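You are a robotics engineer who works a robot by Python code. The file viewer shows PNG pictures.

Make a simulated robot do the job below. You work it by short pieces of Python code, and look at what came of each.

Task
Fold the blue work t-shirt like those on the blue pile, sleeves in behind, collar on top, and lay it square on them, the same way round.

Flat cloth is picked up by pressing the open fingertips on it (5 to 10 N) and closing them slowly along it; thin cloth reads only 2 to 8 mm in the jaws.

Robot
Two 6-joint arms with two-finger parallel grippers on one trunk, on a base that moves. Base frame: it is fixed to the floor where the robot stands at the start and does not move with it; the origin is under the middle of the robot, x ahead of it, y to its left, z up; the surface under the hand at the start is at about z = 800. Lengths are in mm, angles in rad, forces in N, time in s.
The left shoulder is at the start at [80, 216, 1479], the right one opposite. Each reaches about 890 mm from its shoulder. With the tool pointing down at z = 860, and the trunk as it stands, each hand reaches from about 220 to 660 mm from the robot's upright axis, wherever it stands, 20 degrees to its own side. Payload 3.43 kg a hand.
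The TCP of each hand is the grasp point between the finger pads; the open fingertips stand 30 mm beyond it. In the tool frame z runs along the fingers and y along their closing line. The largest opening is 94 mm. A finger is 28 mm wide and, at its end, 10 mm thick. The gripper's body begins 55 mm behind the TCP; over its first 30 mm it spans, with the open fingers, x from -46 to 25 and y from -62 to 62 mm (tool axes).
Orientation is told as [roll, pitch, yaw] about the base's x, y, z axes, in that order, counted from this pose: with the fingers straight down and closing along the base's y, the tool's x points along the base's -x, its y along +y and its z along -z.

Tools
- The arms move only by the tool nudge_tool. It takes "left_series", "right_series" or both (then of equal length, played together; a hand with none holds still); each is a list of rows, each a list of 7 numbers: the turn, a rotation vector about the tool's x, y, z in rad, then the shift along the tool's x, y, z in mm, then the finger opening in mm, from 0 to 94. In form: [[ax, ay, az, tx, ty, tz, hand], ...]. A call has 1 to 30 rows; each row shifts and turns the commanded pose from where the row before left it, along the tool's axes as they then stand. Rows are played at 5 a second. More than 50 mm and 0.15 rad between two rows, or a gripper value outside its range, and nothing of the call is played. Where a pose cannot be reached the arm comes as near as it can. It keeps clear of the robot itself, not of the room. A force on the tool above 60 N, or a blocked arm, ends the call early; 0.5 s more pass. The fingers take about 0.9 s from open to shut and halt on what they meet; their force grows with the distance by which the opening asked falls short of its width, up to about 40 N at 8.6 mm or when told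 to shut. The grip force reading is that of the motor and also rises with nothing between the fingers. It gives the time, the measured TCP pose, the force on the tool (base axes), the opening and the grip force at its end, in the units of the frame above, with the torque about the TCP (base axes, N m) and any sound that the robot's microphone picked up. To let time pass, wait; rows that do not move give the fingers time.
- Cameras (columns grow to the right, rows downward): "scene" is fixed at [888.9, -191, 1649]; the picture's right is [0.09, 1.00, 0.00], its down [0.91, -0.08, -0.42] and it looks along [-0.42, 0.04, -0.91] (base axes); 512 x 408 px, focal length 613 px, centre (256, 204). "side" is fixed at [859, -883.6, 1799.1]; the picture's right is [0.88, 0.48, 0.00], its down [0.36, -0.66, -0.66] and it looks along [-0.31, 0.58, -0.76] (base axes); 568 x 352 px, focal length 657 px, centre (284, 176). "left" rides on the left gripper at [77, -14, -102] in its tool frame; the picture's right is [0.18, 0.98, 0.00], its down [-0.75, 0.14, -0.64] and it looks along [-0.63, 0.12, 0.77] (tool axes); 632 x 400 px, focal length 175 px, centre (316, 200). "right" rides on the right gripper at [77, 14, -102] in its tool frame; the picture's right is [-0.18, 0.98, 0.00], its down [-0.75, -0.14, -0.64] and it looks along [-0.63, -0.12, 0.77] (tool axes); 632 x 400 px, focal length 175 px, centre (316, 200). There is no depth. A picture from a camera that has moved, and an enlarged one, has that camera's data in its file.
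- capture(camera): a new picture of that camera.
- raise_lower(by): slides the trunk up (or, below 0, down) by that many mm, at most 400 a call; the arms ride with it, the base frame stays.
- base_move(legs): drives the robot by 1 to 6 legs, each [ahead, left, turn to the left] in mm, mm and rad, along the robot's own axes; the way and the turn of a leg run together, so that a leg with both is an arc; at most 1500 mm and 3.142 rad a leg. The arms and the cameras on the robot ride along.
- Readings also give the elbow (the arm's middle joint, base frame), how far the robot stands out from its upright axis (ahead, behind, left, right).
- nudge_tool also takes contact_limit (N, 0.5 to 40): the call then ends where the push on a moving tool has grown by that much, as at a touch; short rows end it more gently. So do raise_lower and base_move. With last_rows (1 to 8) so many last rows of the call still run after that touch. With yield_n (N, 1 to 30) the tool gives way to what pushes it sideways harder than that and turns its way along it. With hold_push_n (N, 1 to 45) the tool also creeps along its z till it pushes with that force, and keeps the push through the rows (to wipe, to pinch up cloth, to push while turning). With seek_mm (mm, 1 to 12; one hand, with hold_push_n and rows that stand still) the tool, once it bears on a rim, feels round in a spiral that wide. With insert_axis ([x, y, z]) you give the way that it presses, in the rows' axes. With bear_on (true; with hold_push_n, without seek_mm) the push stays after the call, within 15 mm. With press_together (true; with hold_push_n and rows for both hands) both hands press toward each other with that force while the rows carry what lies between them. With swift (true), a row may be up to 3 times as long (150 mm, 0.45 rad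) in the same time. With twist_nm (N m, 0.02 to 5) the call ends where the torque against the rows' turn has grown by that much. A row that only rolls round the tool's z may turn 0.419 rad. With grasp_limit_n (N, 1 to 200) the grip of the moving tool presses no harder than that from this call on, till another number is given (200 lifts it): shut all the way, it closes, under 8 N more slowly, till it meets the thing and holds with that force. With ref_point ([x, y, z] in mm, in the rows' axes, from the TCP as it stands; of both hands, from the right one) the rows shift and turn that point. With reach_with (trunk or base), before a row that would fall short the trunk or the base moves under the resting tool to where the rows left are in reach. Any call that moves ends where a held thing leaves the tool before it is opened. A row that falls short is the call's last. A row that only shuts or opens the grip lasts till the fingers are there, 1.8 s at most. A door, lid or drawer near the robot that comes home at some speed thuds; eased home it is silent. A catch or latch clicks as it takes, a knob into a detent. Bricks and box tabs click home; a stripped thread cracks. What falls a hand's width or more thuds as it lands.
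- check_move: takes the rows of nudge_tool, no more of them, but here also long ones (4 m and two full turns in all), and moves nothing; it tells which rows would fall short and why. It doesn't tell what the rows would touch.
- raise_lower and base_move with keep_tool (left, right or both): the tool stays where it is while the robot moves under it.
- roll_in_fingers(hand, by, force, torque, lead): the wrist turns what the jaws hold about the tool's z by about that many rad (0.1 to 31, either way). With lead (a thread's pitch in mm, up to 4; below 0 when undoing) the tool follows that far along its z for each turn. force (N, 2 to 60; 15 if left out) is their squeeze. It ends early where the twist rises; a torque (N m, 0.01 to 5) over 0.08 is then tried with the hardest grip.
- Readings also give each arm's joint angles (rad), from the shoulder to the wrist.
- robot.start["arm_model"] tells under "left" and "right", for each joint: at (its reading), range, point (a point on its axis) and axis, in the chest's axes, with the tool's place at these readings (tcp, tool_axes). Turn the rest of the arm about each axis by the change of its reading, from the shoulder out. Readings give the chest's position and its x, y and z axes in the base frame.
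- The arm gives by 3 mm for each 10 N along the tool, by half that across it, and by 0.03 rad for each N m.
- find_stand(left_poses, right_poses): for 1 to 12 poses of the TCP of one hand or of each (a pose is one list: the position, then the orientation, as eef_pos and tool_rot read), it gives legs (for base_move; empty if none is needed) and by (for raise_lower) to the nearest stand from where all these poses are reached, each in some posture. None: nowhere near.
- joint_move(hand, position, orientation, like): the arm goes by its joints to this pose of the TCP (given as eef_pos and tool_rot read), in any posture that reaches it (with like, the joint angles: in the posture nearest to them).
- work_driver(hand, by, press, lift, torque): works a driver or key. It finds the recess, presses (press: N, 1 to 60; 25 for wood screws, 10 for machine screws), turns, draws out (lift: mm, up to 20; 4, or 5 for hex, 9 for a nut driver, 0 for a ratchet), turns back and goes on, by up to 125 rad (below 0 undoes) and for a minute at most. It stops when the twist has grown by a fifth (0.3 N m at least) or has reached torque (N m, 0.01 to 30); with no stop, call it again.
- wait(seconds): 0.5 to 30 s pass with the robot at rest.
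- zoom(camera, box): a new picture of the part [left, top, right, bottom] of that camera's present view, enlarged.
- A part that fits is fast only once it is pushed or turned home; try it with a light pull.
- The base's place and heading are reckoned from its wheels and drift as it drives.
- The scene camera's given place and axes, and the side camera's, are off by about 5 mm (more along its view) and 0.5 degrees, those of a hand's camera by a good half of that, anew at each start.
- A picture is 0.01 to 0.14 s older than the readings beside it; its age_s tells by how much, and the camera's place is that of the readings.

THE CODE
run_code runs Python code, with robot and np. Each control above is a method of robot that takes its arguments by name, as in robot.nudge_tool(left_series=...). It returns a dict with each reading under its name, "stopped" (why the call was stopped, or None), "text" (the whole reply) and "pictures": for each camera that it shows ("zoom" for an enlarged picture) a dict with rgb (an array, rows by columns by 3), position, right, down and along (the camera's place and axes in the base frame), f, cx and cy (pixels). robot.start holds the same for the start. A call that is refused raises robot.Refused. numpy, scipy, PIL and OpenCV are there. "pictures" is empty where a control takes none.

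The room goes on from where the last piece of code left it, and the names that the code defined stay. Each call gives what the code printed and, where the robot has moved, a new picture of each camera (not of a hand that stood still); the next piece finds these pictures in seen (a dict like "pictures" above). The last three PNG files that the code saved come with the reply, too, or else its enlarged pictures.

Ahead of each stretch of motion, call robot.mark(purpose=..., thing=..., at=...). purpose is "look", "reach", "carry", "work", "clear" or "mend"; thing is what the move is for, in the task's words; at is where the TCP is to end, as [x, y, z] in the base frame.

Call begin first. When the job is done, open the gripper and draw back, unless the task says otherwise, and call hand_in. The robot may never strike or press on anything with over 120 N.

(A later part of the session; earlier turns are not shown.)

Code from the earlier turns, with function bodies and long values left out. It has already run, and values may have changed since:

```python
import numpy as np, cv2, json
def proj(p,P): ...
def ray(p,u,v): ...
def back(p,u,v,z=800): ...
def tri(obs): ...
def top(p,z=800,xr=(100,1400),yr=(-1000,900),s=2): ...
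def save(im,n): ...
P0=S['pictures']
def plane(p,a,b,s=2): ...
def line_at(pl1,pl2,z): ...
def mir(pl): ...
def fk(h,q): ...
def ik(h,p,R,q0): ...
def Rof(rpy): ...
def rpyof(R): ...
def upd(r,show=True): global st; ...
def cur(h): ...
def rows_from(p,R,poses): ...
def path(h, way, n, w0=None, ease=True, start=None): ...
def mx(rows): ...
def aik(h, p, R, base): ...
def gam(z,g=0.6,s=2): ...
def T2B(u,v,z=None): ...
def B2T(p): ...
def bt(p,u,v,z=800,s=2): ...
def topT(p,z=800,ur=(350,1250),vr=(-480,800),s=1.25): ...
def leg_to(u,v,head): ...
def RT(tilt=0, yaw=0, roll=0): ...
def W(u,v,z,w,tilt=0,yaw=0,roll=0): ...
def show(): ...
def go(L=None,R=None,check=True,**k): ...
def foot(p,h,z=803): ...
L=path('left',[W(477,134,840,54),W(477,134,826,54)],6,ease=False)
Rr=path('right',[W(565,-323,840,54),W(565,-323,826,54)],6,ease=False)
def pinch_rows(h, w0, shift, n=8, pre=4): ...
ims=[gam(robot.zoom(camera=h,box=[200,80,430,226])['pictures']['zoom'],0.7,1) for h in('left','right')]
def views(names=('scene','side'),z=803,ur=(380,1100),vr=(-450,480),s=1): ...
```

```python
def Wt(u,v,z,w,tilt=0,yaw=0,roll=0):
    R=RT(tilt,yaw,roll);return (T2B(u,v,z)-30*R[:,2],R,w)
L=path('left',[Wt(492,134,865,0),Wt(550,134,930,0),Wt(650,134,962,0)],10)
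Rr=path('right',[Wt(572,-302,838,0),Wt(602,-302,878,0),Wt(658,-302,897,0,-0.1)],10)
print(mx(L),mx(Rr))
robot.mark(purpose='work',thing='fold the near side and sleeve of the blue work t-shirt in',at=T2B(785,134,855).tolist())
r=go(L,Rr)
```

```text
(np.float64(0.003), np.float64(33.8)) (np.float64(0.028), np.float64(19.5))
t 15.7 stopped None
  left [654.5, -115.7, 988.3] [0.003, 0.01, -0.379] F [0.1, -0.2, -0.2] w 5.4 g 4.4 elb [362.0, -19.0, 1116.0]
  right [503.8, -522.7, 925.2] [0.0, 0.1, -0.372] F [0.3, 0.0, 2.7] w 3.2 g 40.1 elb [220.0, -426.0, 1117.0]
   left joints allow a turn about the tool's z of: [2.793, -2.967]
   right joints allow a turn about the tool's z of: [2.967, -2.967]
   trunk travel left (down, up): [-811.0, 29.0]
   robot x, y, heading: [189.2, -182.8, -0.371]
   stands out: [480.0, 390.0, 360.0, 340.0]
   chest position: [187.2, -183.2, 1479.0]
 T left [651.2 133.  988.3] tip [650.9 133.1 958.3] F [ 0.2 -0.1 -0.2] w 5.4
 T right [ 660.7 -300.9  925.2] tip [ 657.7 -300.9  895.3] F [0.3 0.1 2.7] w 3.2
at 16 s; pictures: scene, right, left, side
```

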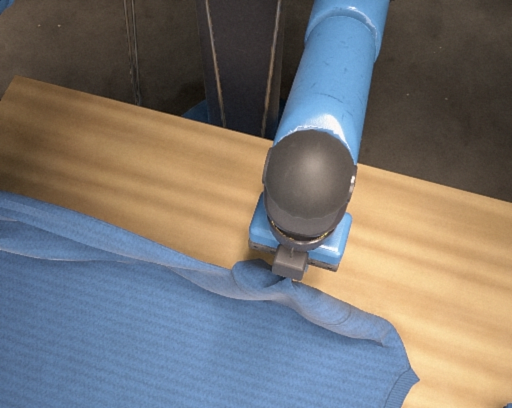

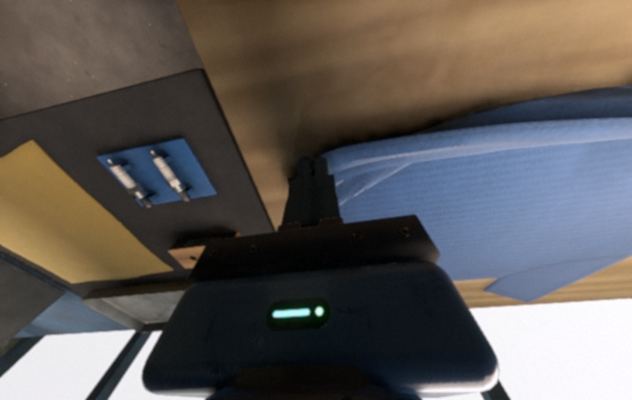

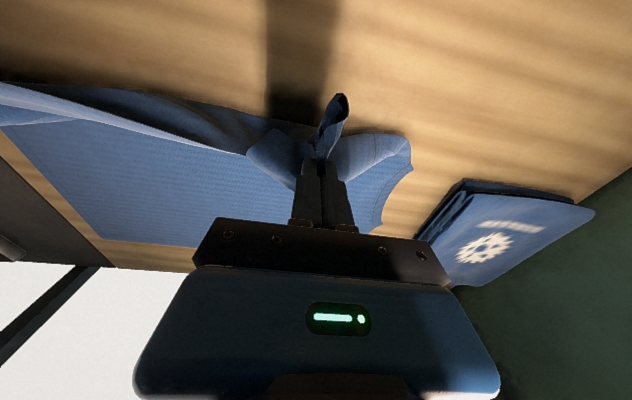

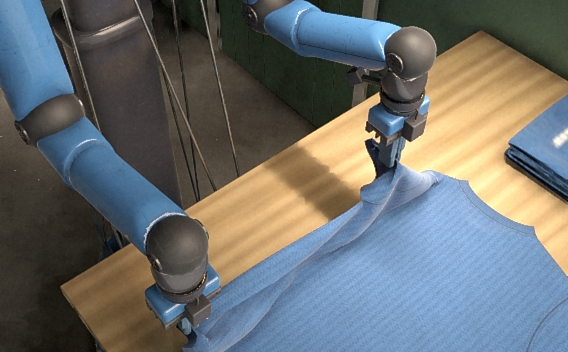

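```python
save(gam(robot.zoom(camera='side',box=[150,100,480,352])['pictures']['zoom'],0.9),'z0.png')
save(gam(robot.zoom(camera='left',box=[0,40,440,300])['pictures']['zoom'],0.7),'z1.png')
save(topT(seen['scene'],803,(380,1100),(-450,480),1),'t2.png')
for tl,tr in((-0.15,-0.4),(-0.3,-0.55),(-0.45,-0.7)):
    L=path('left',[Wt(740,134,925,0,tl),Wt(800,134,850,0,tl)],8);Rr=path('right',[Wt(705,-302,875,0,tr*.8),Wt(735,-302,835,0,tr)],8)
    print(tl,tr,robot.check_move(left_series=L,right_series=Rr)['text'])
```

```text
-0.15 -0.4 every row is in reach
-0.3 -0.55 right hand would fall short: row 8 (row 8: the arm is stretched; short by 9.0 mm and 0.017 rad; the last pose is in reach with the trunk moved by -50.0 mm; with reach_with the robot looks for a place from which the rows are in reach)
-0.45 -0.7 left hand would fall short: row 2, 3, 4 (row 2: joint 5 at its end (1 is at the shoulder); short by 9.0 mm and 0.035 rad; the last pose is in reach with the trunk moved by -100.0 mm; with reach_with the robot looks for a place from which the rows are in reach)
right hand would fall short: row 7, 8 (row 7: the arm is stretched; short by 14.0 mm and 0.035 rad; the last pose is in reach with the trunk moved by -100.0 mm; with reach_with the robot looks for a place from which the rows are in reach)
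at 17 s; pictures: scene, side, z0.png, z1.png, t2.png
```

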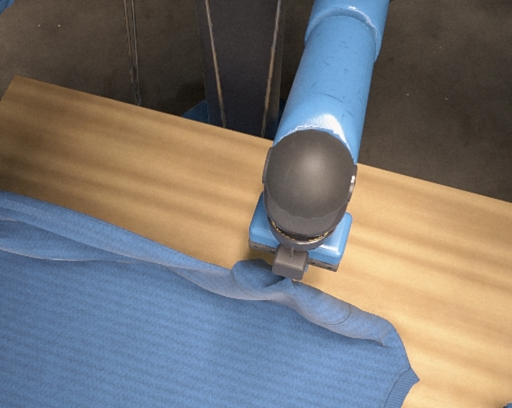

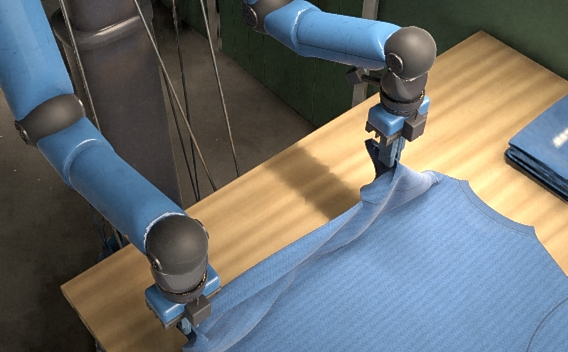

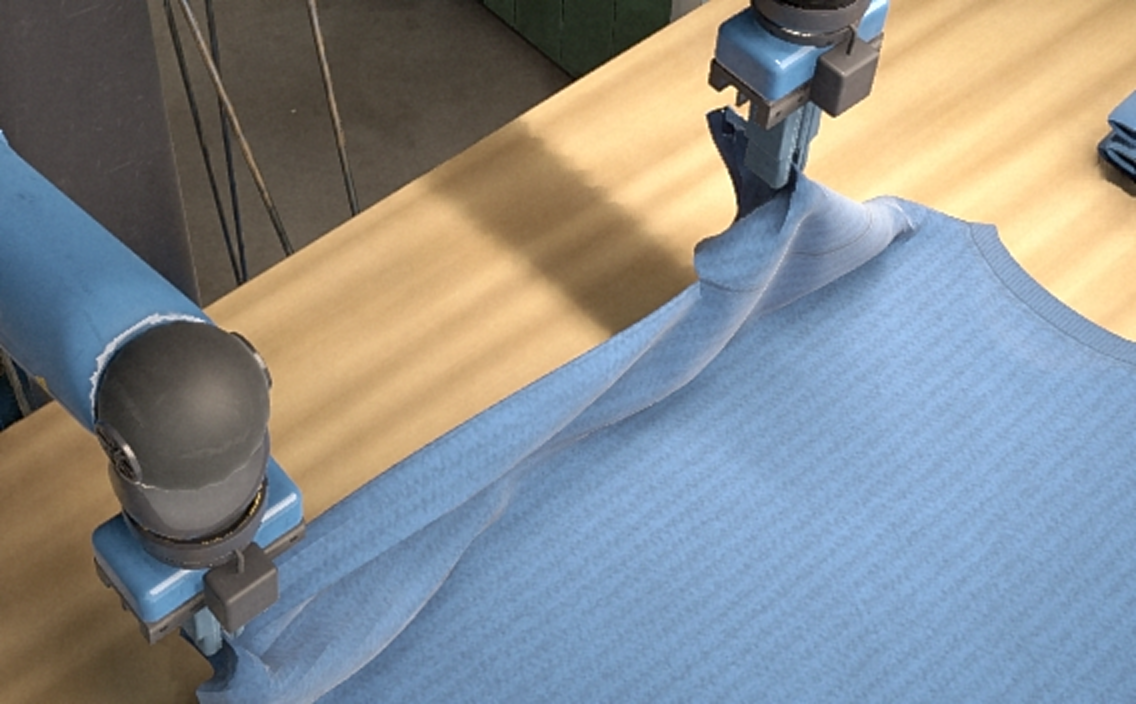

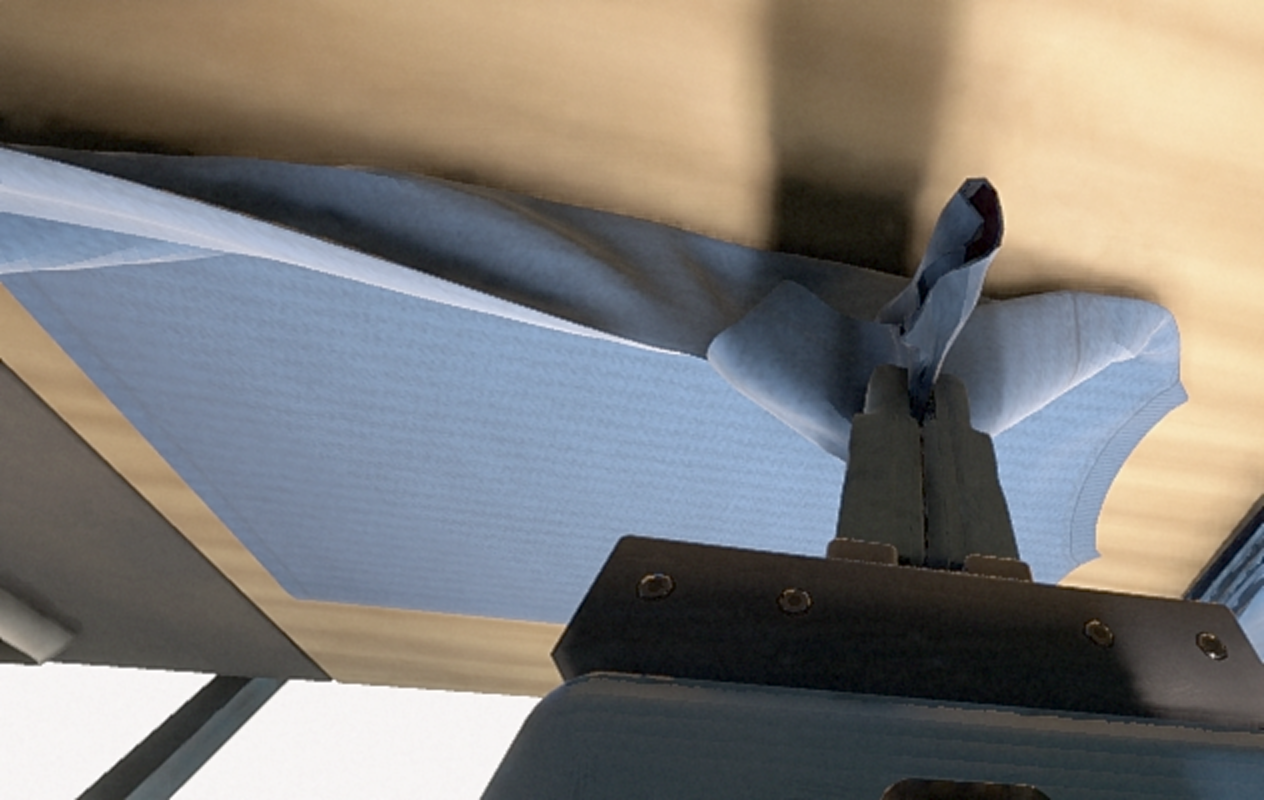

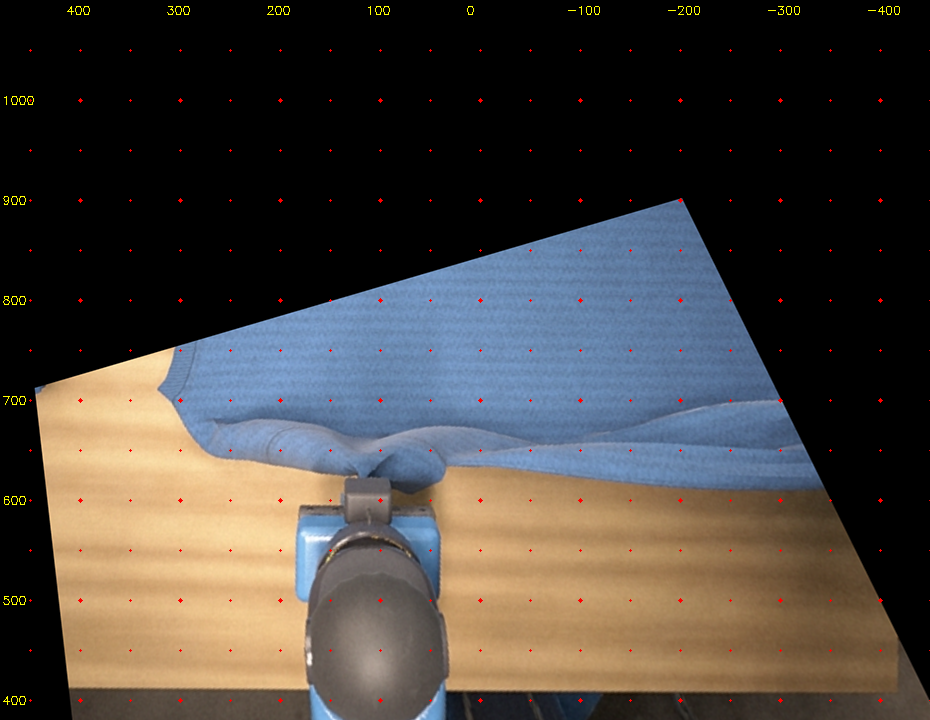

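```python
L=path('left',[Wt(735,136,930,0,-0.2),Wt(795,138,848,0,-0.3)],9);Rr=path('right',[Wt(712,-305,878,0,-0.4),Wt(738,-308,838,0,-0.45)],9)
print(mx(L),mx(Rr))
r=go(L,Rr)
if r:
    save(topT(r['pictures']['scene'],803,(380,1100),(-450,480),1),'t0.png')
    save(gam(robot.zoom(camera='side',box=[150,100,560,352])['pictures']['zoom'],0.9),'z0.png')
```

```text
(np.float64(0.054), np.float64(25.7)) (np.float64(0.064), np.float64(16.1))
t 19.0 stopped None
  left [798.2, -167.2, 877.3] [-0.002, 0.295, -0.379] F [-0.4, -1.6, -0.5] w 5.4 g 4.3 elb [590.0, -98.0, 1229.0]
  right [585.4, -562.1, 865.2] [-0.004, 0.447, -0.377] F [2.5, 0.5, 1.0] w 3.2 g 39.9 elb [405.0, -496.0, 1202.0]
   left joints allow a turn about the tool's z of: [2.967, -2.967]
   right joints allow a turn about the tool's z of: [2.967, -2.967]
   trunk travel left (down, up): [-811.0, 29.0]
   robot x, y, heading: [189.1, -182.8, -0.371]
   stands out: [670.0, 390.0, 360.0, 340.0]
   chest position: [186.6, -183.0, 1479.0]
 T left [803.8 137.9 877.3] tip [795.1 137.9 848.6] F [ 0.2 -1.6 -0.5] w 5.4
 T right [ 751.  -307.6  865.2] tip [ 738.1 -307.7  838.1] F [2.1 1.4 1. ] w 3.2
Traceback (most recent call last):
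  File "code20", line 6, in <module>
    save(topT(r['pictures']['scene'],803,(380,1100),(-450,480),1),'t0.png')
              ~~~~~~~~~~~~~^^^^^^^^^
KeyError: 'scene'
at 19 s; pictures: scene, right, left, side
```

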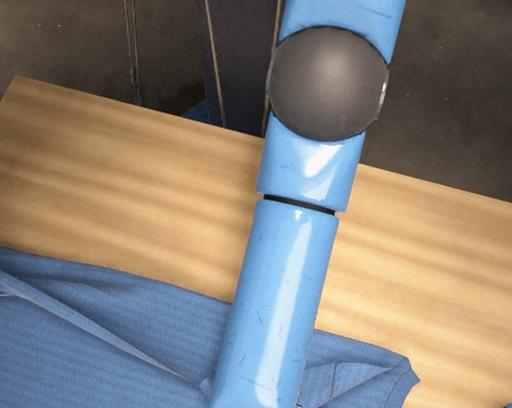

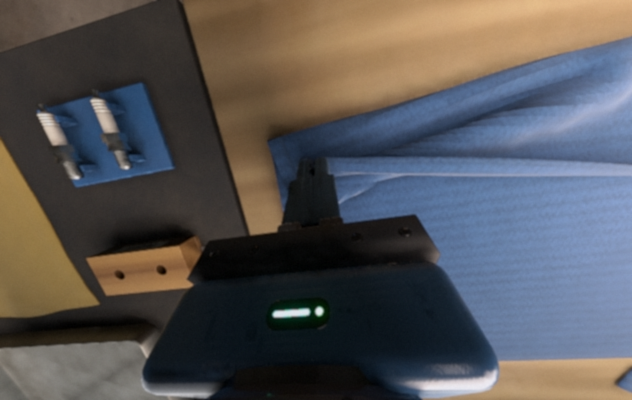

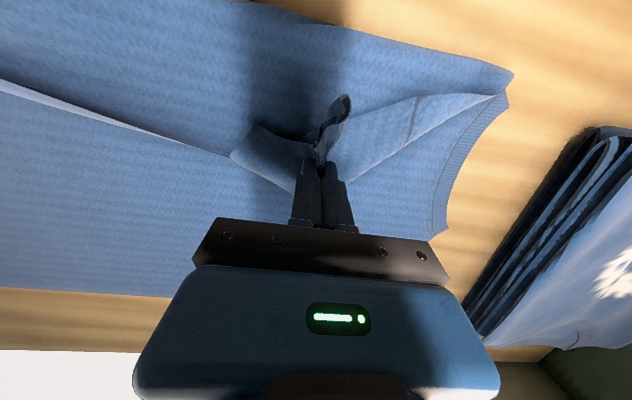

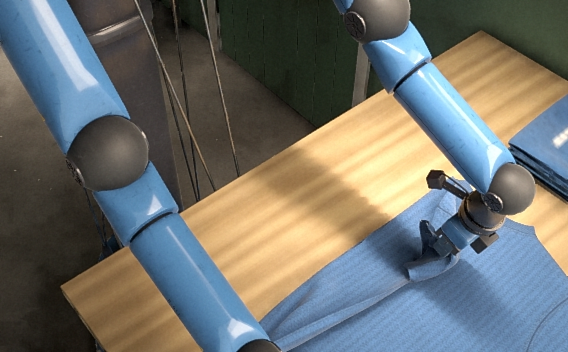

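```python
def cap(n): return robot.capture(camera=n)['pictures'][n]
def views(names=('scene','side'),z=806,ur=(480,1200),vr=(-450,480),s=1):
    for i,n in enumerate(names): save(topT(cap(n),z,ur,vr,s),f't{i}.png')
views(('scene','left','right'))
```

```text
at 19 s; pictures: t0.png, t1.png, t2.png
```

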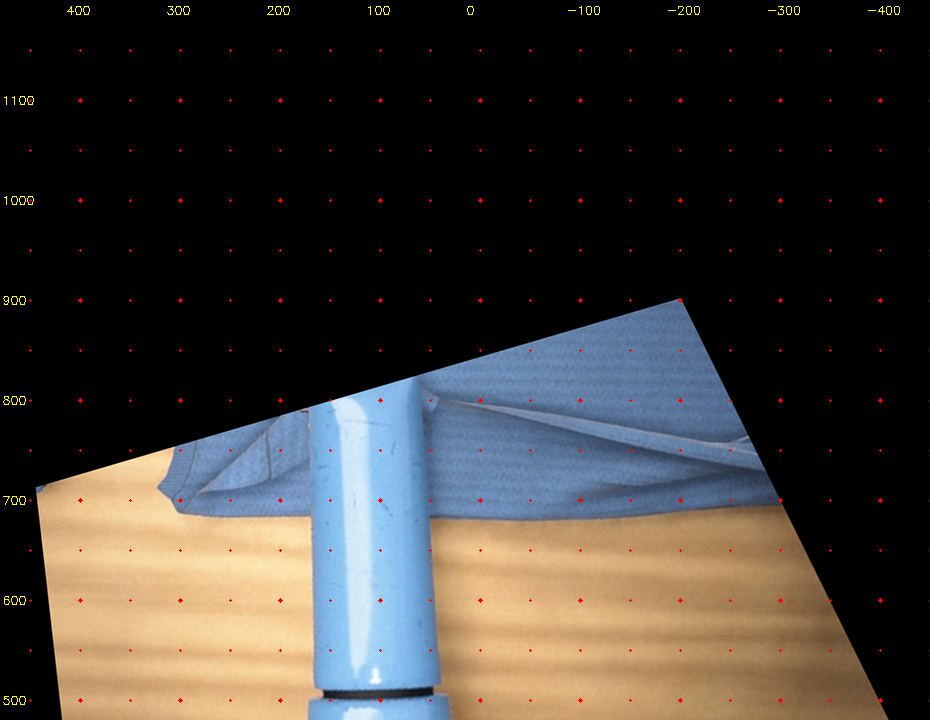

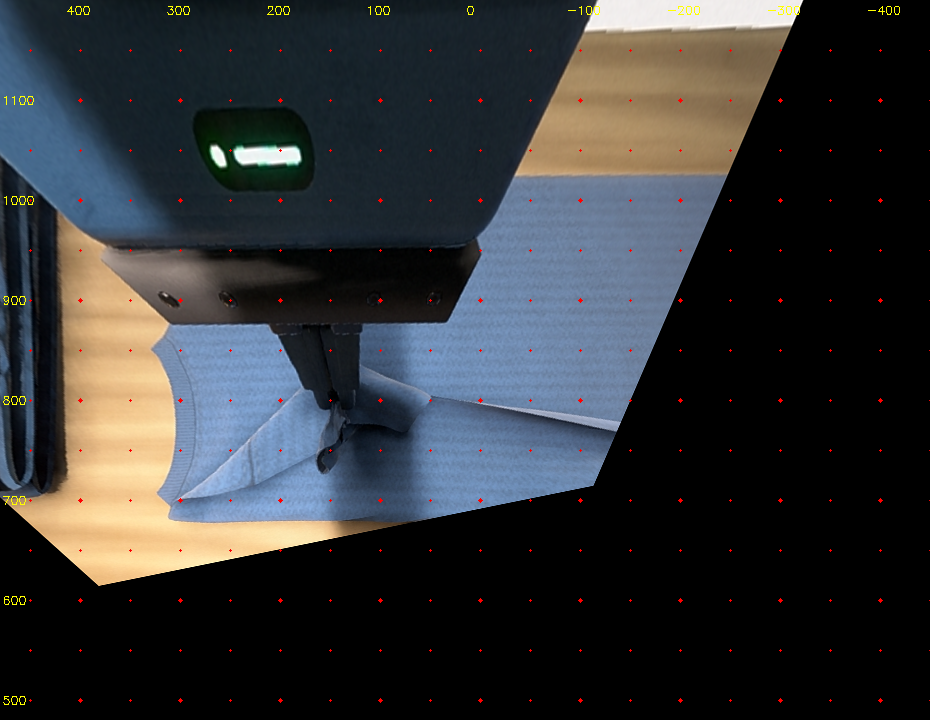

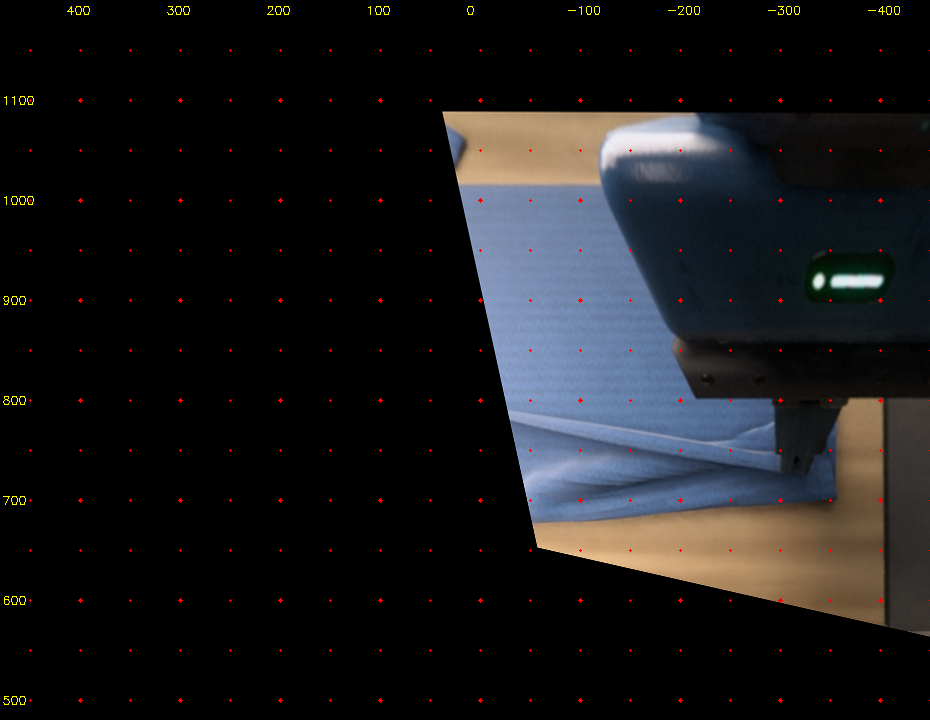

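```python
L=path('left',[Wt(735,136,925,0,-0.2),Wt(640,134,955,0),Wt(535,134,905,0),Wt(482,134,835,0),Wt(476,134,804,0)],16)
Rr=path('right',[Wt(710,-305,878,0,-0.35),Wt(650,-302,897,0,-0.1),Wt(595,-302,868,0),Wt(567,-302,826,0),Wt(563,-302,804,0)],16)
def open_rows(h,w1,shift,n=4):
    R=RT();d=R.T@T2B(shift[0],shift[1],0)/n
    return [[0,0,0,*map(float,d),float(w)] for w in np.linspace(0,w1,n+1)[1:]]
L+=open_rows('left',50,(0,0));Rr+=open_rows('right',50,(0,-20))
print(mx(L),mx(Rr))
robot.mark(purpose='mend',thing='near side of the blue work t-shirt, laid back flat for a better pinch',at=T2B(476,134,834).tolist())
r=go(L,Rr)
```

```text
(np.float64(0.064), np.float64(35.9)) (np.float64(0.067), np.float64(21.7))
t 23.8 stopped None
  left [491.4, -50.6, 833.9] [0.0, 0.002, -0.377] F [0.1, 0.3, 0.5] w 50.2 g 0.0 elb [199.0, 25.0, 1145.0]
  right [405.3, -506.2, 834.2] [0.009, 0.002, -0.38] F [1.5, -0.1, 1.2] w 49.6 g 0.1 elb [121.0, -386.0, 1120.9]
   left joints allow a turn about the tool's z of: [2.793, -3.142]
   right joints allow a turn about the tool's z of: [2.967, -2.967]
   trunk travel left (down, up): [-811.0, 29.0]
   robot x, y, heading: [189.1, -182.8, -0.371]
   stands out: [370.0, 390.0, 360.0, 340.0]
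   chest position: [186.9, -183.1, 1479.0]
 T left [475.6 133.6 833.9] tip [475.5 133.6 803.9] F [-0.   0.3  0.5] w 50.2
 T right [ 563.  -321.8  834.2] tip [ 562.9 -321.5  804.2] F [1.4 0.5 1.2] w 49.6
at 24 s; pictures: scene, right, left, side
```

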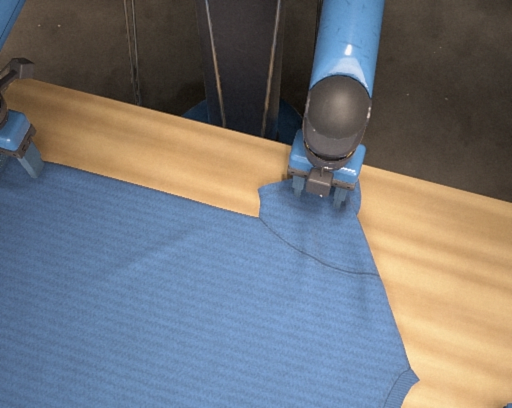

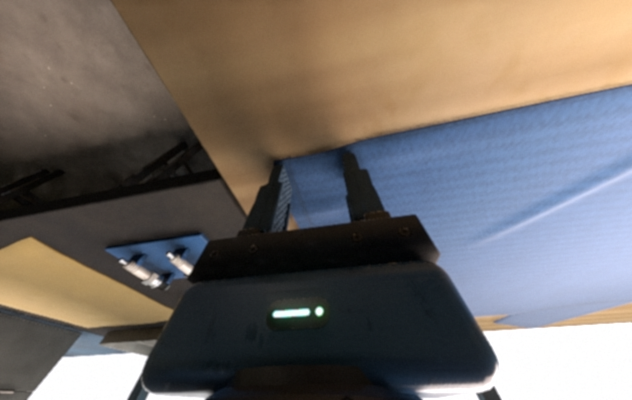

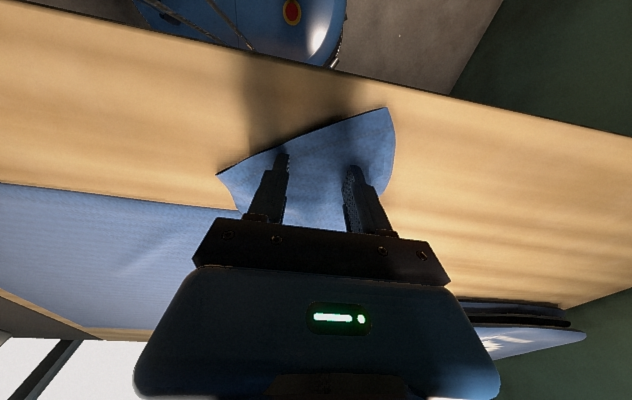

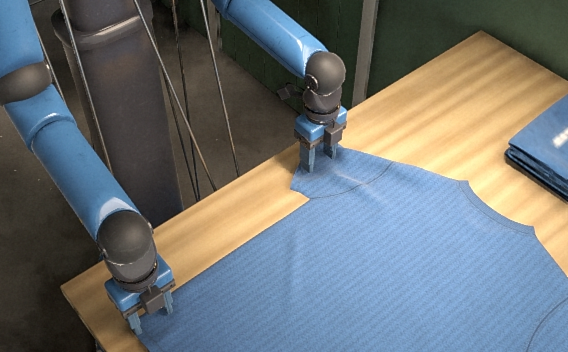

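```python
save(topT(seen['left'],803,(380,700),(-50,350),0.5),'t0.png');save(topT(seen['right'],803,(450,770),(-450,-50),0.5),'t1.png');save(topT(seen['side'],803,(380,1100),(-450,480),1),'t2.png')
```

```text
at 24 s; pictures: t0.png, t1.png, t2.png
```

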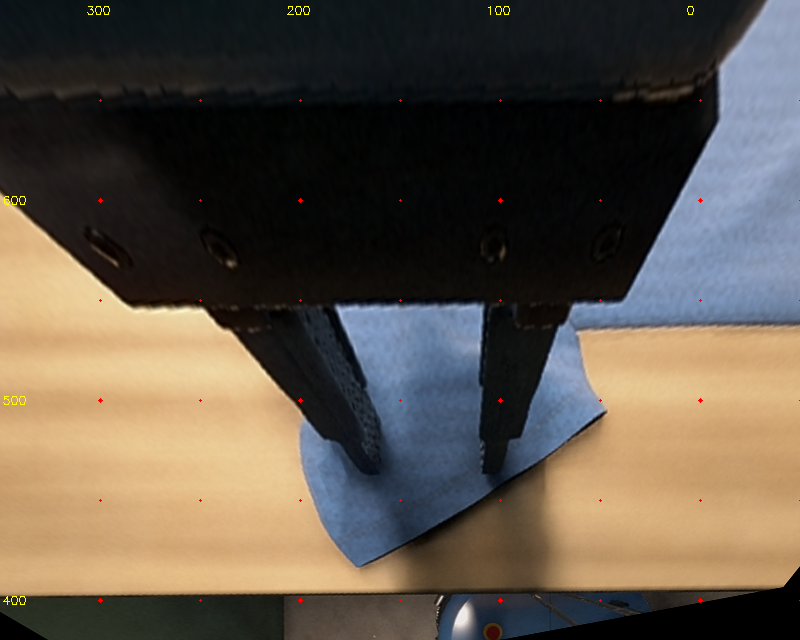

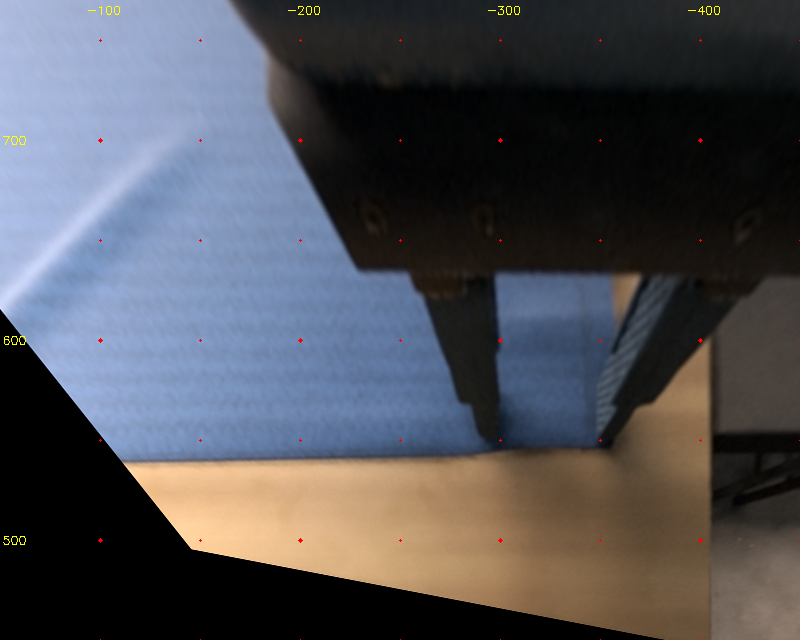

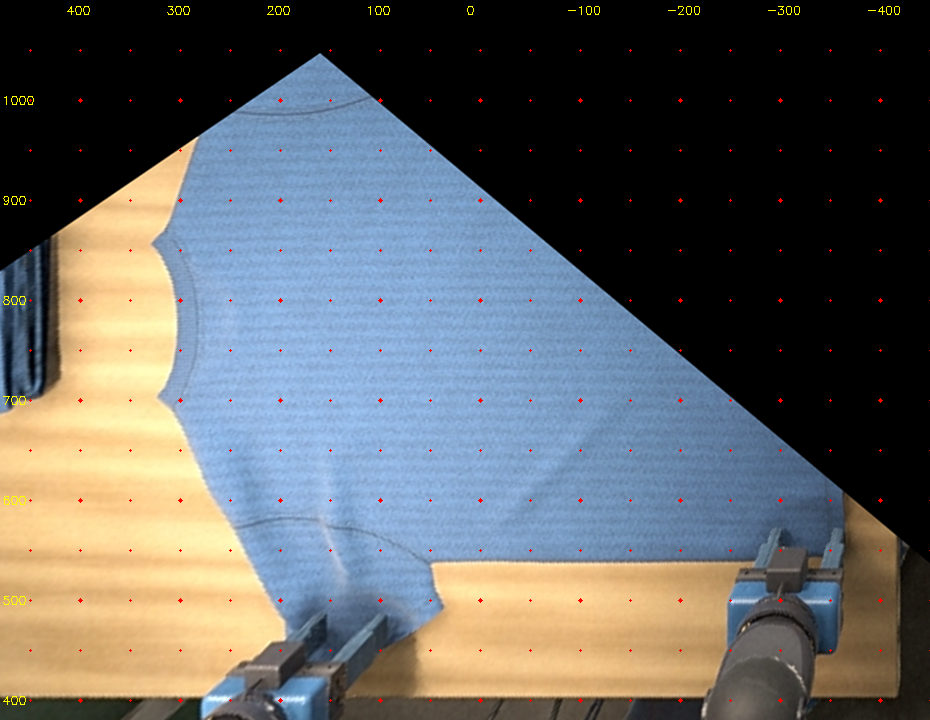

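```python
YL,YR=-np.pi/2,np.pi/2
L=path('left',[Wt(475,135,822,48,0,YL*0.15),Wt(472,139,824,42,0,YL*0.9),Wt(471,140,804,42,0,YL)],15,w0=50,ease=False)
Rr=path('right',[Wt(566,-324,822,48,0,YR*0.15),Wt(577,-334,824,42,0,YR*0.9),Wt(578,-335,804,42,0,YR)],15,w0=50,ease=False)
print(mx(L),mx(Rr))
robot.mark(purpose='reach',thing='near sleeve and near hem corner of the blue work t-shirt',at=T2B(471,140,833).tolist())
r=go(L,Rr)
def hz(box=[170,60,460,244],g=0.7):
    save(np.hstack([gam(robot.zoom(camera=h,box=box)['pictures']['zoom'],g,1) for h in('left','right')]),'z0.png')
hz()
```

```text
(np.float64(0.105), np.float64(16.5)) (np.float64(0.105), np.float64(16.5))
t 27.9 stopped None
  left [490.2, -43.2, 834.3] [0.0, 0.002, -1.944] F [-0.5, 0.5, 1.4] w 41.1 g 0.0 elb [195.0, 20.0, 1146.0]
  right [414.7, -524.9, 834.1] [0.0, 0.004, 1.199] F [-0.8, -0.2, 3.5] w 41.7 g 0.0 elb [136.0, -390.0, 1119.0]
   left joints allow a turn about the tool's z of: [1.222, -4.712]
   right joints allow a turn about the tool's z of: [4.538, -1.222]
   trunk travel left (down, up): [-811.0, 29.0]
   robot x, y, heading: [189.1, -182.8, -0.371]
   stands out: [380.0, 390.0, 360.0, 340.0]
   chest position: [187.0, -183.2, 1479.0]
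 T left [471.8 140.  834.3] tip [471.8 140.1 804.3] F [-0.6  0.3  1.4] w 41.1
 T right [ 578.6 -335.7  834.1] tip [ 578.6 -335.8  804.1] F [-0.7 -0.5  3.5] w 41.7
at 28 s; pictures: scene, right, left, side, z0.png
```

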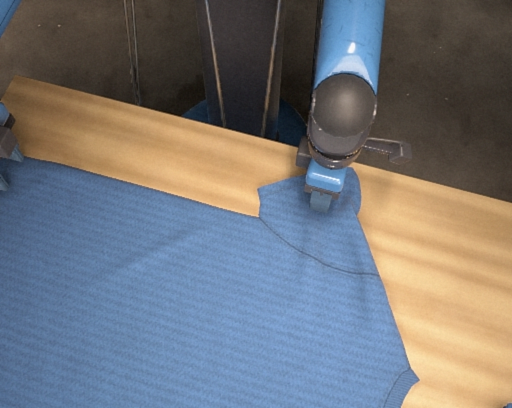

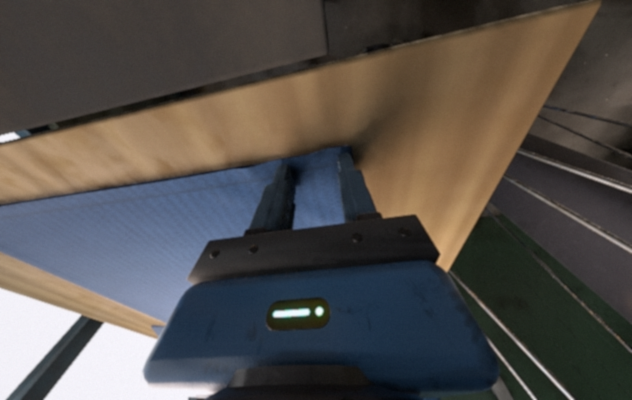

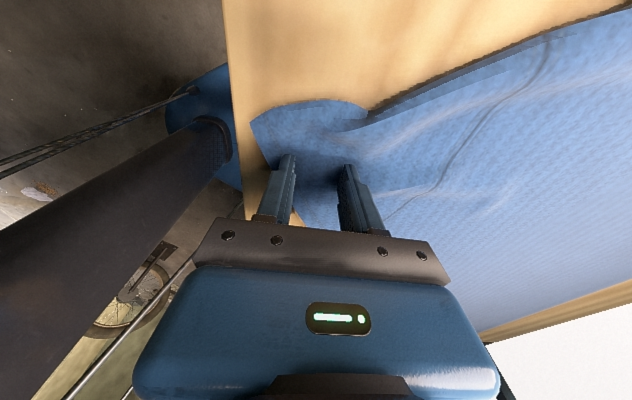

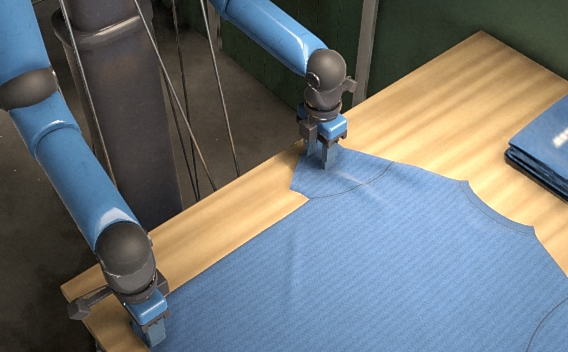

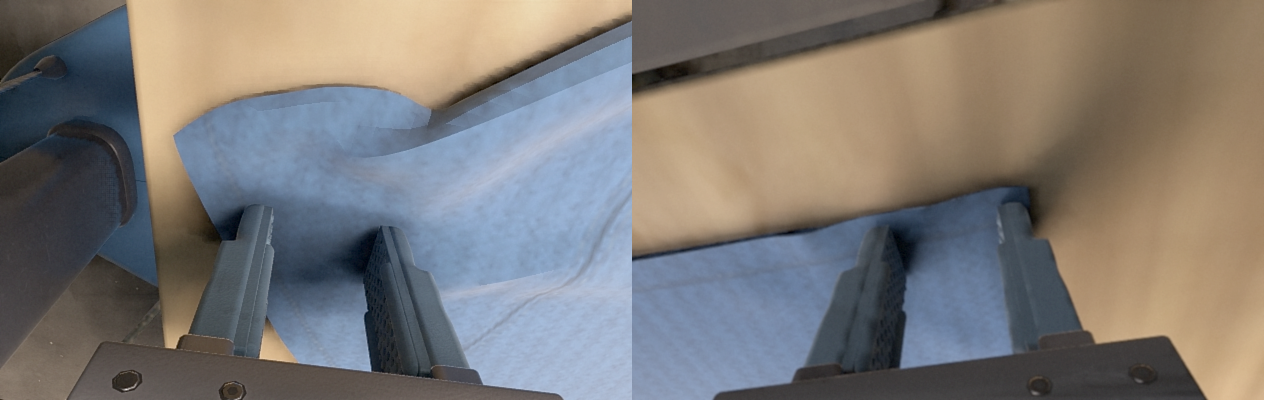

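```python
robot.mark(purpose='work',thing='pinch up the near side of the blue work t-shirt',at=T2B(489,140,832).tolist())
r=go(pinch_rows('left',42,(17,0),n=7),pinch_rows('right',42,(17,0),n=7),check=False,hold_push_n=7)
hz()
```

```text
t 30.7 stopped None
  left [505.3, -49.1, 832.7] [0.0, 0.003, -1.941] F [-2.0, 1.4, 6.2] w 4.4 g 5.3 elb [211.0, 19.0, 1140.0]
  right [428.4, -530.2, 832.9] [-0.002, 0.005, 1.197] F [-1.8, -0.2, 7.9] w 5.3 g 4.7 elb [149.0, -397.0, 1117.0]
   left joints allow a turn about the tool's z of: [1.222, -4.712]
   right joints allow a turn about the tool's z of: [4.538, -1.222]
   trunk travel left (down, up): [-811.0, 29.0]
   robot x, y, heading: [189.1, -182.8, -0.371]
   stands out: [400.0, 390.0, 360.0, 340.0]
   chest position: [185.4, -182.6, 1479.0]
 T left [488.  140.1 832.7] tip [488.  140.2 802.7] F [-2.4  0.6  6.2] w 4.4
 T right [ 593.3 -335.6  832.9] tip [ 593.4 -335.8  802.9] F [-1.6 -0.8  7.9] w 5.3
at 31 s; pictures: scene, right, left, side, z0.png
```

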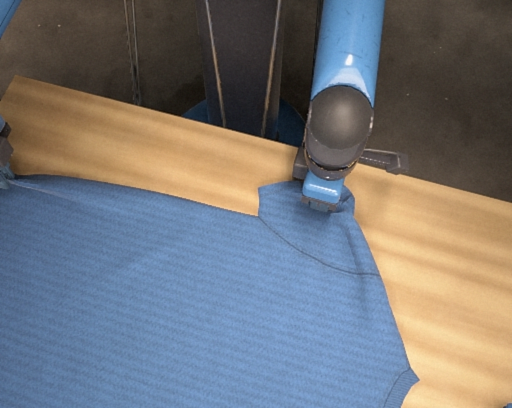

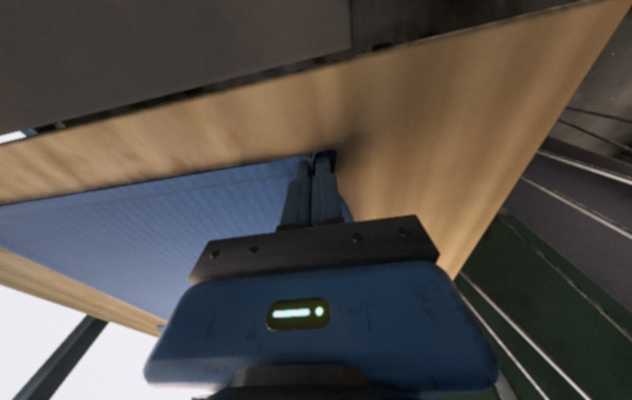

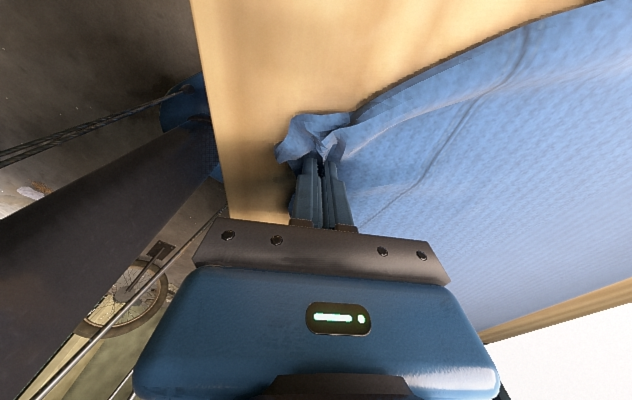

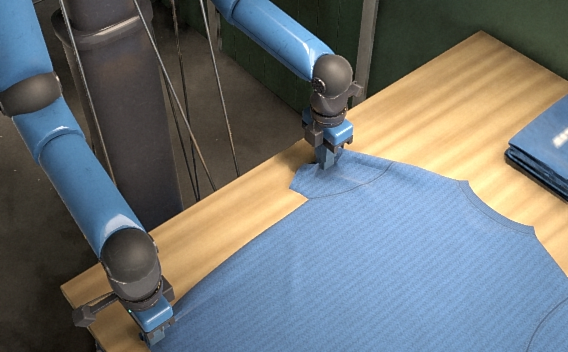

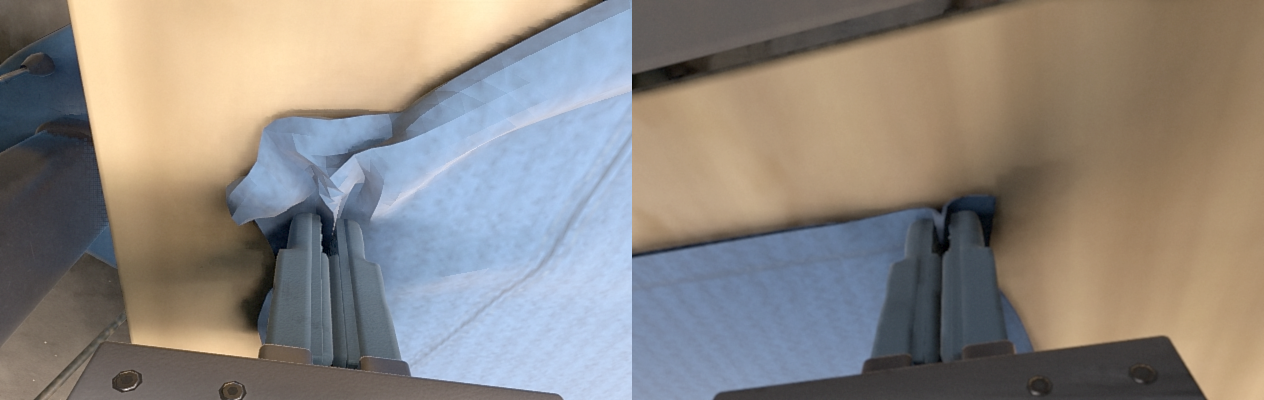

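```python
L=path('left',[Wt(478,140,845,0,-0.05,YL),Wt(430,140,885,0,-0.2,YL),Wt(385,140,900,0,-0.35,YL)],11)
Rr=path('right',[Wt(580,-336,832,0,-0.03,YR),Wt(528,-337,857,0,-0.12,YR),Wt(478,-338,865,0,-0.2,YR)],11)
print(mx(L),mx(Rr))
robot.mark(purpose='work',thing='lift the near side and draw the blue work t-shirt into reach',at=T2B(395,140,928).tolist())
r=go(L,Rr)
if r: views(('scene','side','left'),803,(380,1100))
```

```text
(np.float64(0.048), np.float64(18.1)) (np.float64(0.025), np.float64(16.6))
t 33.3 stopped None
  left [419.8, -14.7, 925.4] [-0.349, 0.002, -1.95] F [0.3, -1.0, 0.0] w 4.4 g 5.6 elb [174.0, 22.0, 1157.0]
  right [327.6, -492.8, 892.8] [0.201, -0.002, 1.192] F [3.8, 0.4, 1.7] w 3.2 g 39.7 elb [84.0, -361.0, 1132.0]
   left joints allow a turn about the tool's z of: [1.222, -4.712]
   right joints allow a turn about the tool's z of: [4.538, -1.222]
   trunk travel left (down, up): [-811.0, 29.0]
   robot x, y, heading: [189.1, -182.8, -0.371]
   stands out: [330.0, 390.0, 360.0, 340.0]
   chest position: [186.9, -183.1, 1479.0]
 T left [395.8 140.6 925.4] tip [385.6 140.7 897.2] F [ 0.6 -0.8  0. ] w 4.4
 T right [ 485.8 -337.9  892.8] tip [ 479.8 -337.8  863.4] F [3.4 1.8 1.7] w 3.2
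at 34 s; pictures: scene, right, left, side, t0.png, t1.png, t2.png
```

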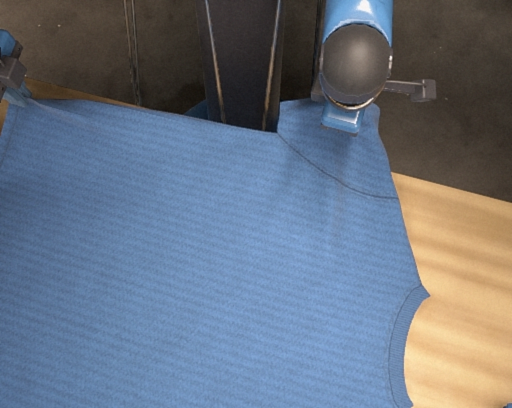

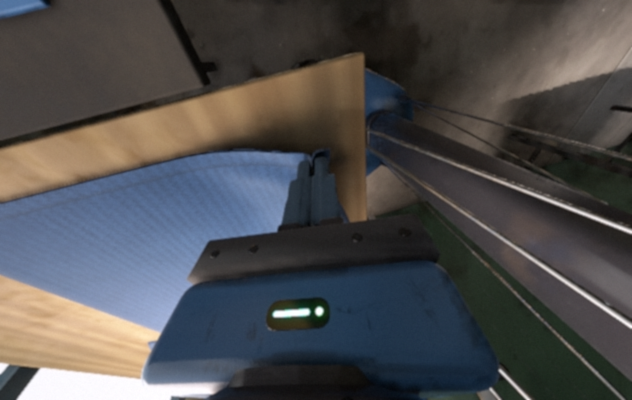

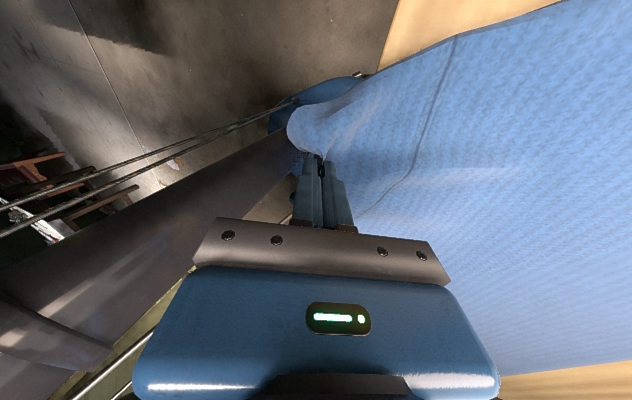

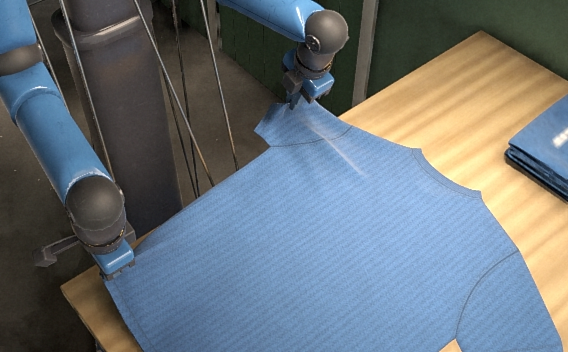

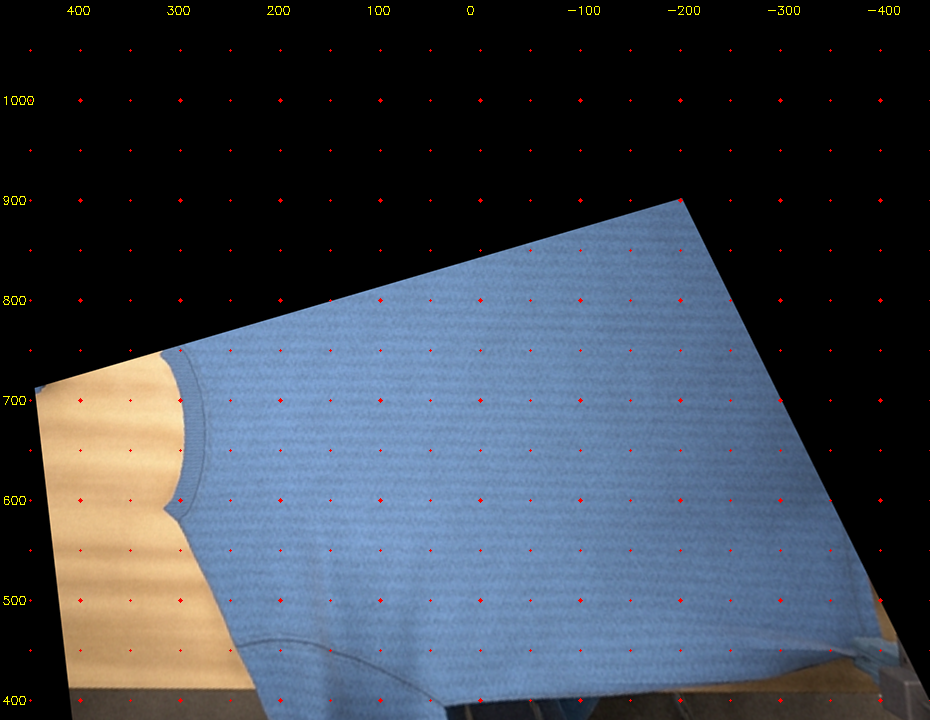

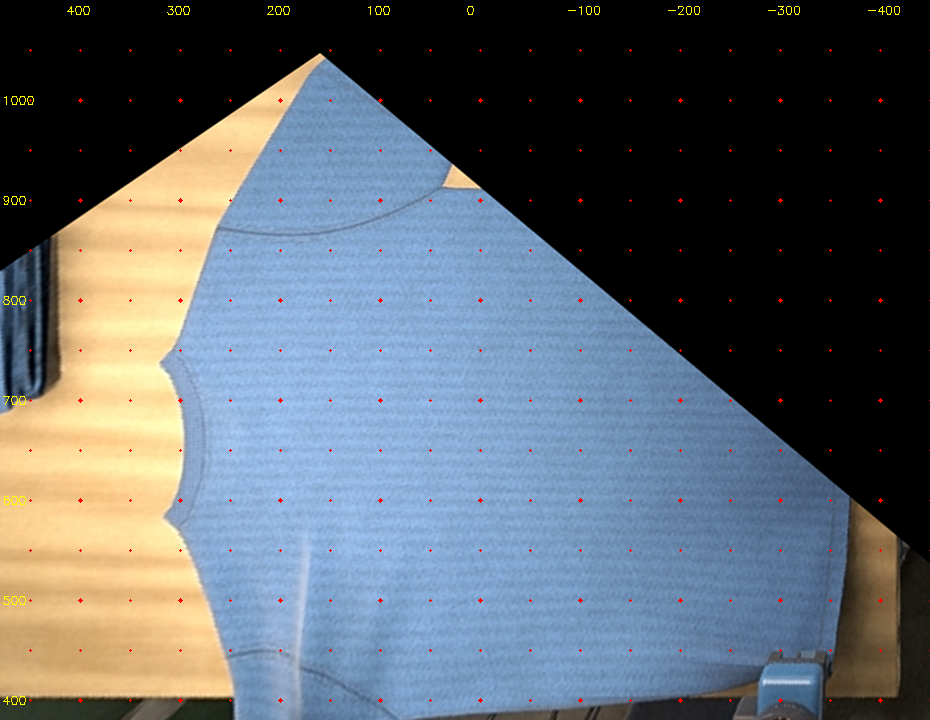

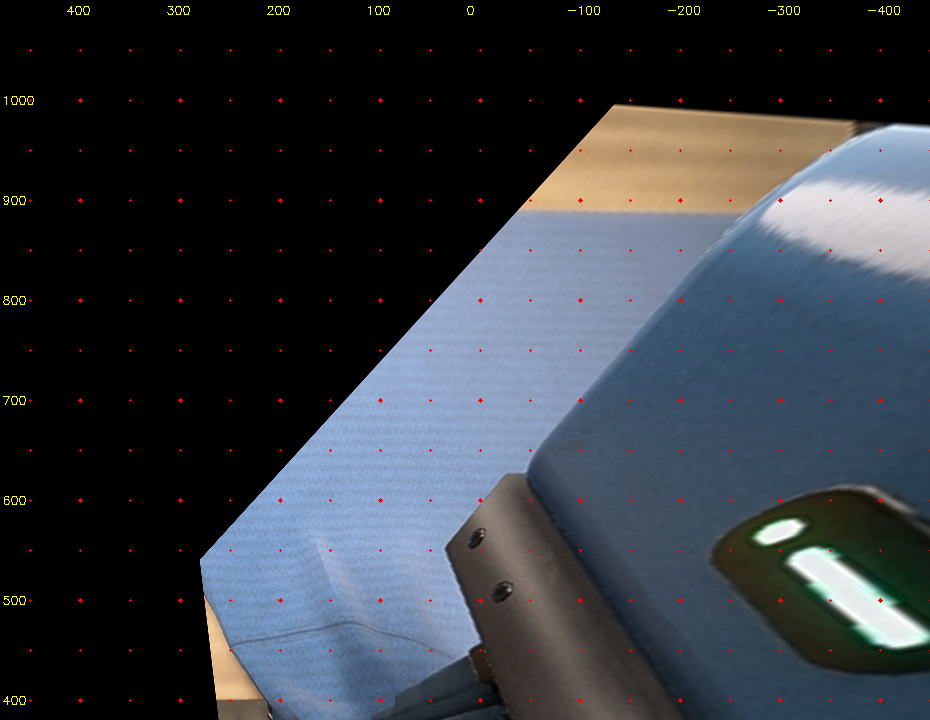

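```python
L=path('left',[Wt(450,140,922,0,-0.15,YL),Wt(530,140,940,0,-0.08,YL),Wt(610,140,905,0,-0.25,YL),Wt(660,140,836,0,-0.55,YL)],16)
Rr=path('right',[Wt(500,-339,866,0,-0.2,YR),Wt(528,-340,863,0,-0.25,YR),Wt(552,-340,850,0,-0.4,YR),Wt(566,-340,830,0,-0.6,YR)],16)
print(mx(L),mx(Rr))
robot.mark(purpose='work',thing='fold the near side and sleeve of the blue work t-shirt in',at=T2B(676,140,862).tolist())
r=go(L,Rr)
if r: views(('scene','side'),806,(380,1100)); hz([100,20,530,292])
```

```text
(np.float64(0.073), np.float64(26.7)) (np.float64(0.04), np.float64(11.1))
t 37.5 stopped None
  left [679.5, -118.4, 861.5] [-0.552, 0.0, -1.948] F [0.2, -0.7, 0.6] w 4.2 g 4.8 elb [498.0, -64.0, 1155.0]
  right [417.4, -530.4, 855.1] [0.602, 0.005, 1.196] F [0.5, 2.7, 4.4] w 3.2 g 40.1 elb [250.0, -444.0, 1122.0]
   left joints allow a turn about the tool's z of: [1.222, -4.538]
   right joints allow a turn about the tool's z of: [4.538, -1.222]
   trunk travel left (down, up): [-811.0, 29.0]
   robot x, y, heading: [189.2, -182.8, -0.371]
   stands out: [600.0, 390.0, 360.0, 340.0]
   chest position: [187.0, -183.2, 1479.0]
 T left [675.5 139.7 861.5] tip [659.7 139.7 836. ] F [ 0.4 -0.6  0.6] w 4.2
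 T right [ 583.1 -339.8  855.1] tip [ 566.2 -340.   830.4] F [-0.5  2.7  4.4] w 3.2
at 38 s; pictures: scene, right, left, side, t0.png, t1.png, z0.png
```

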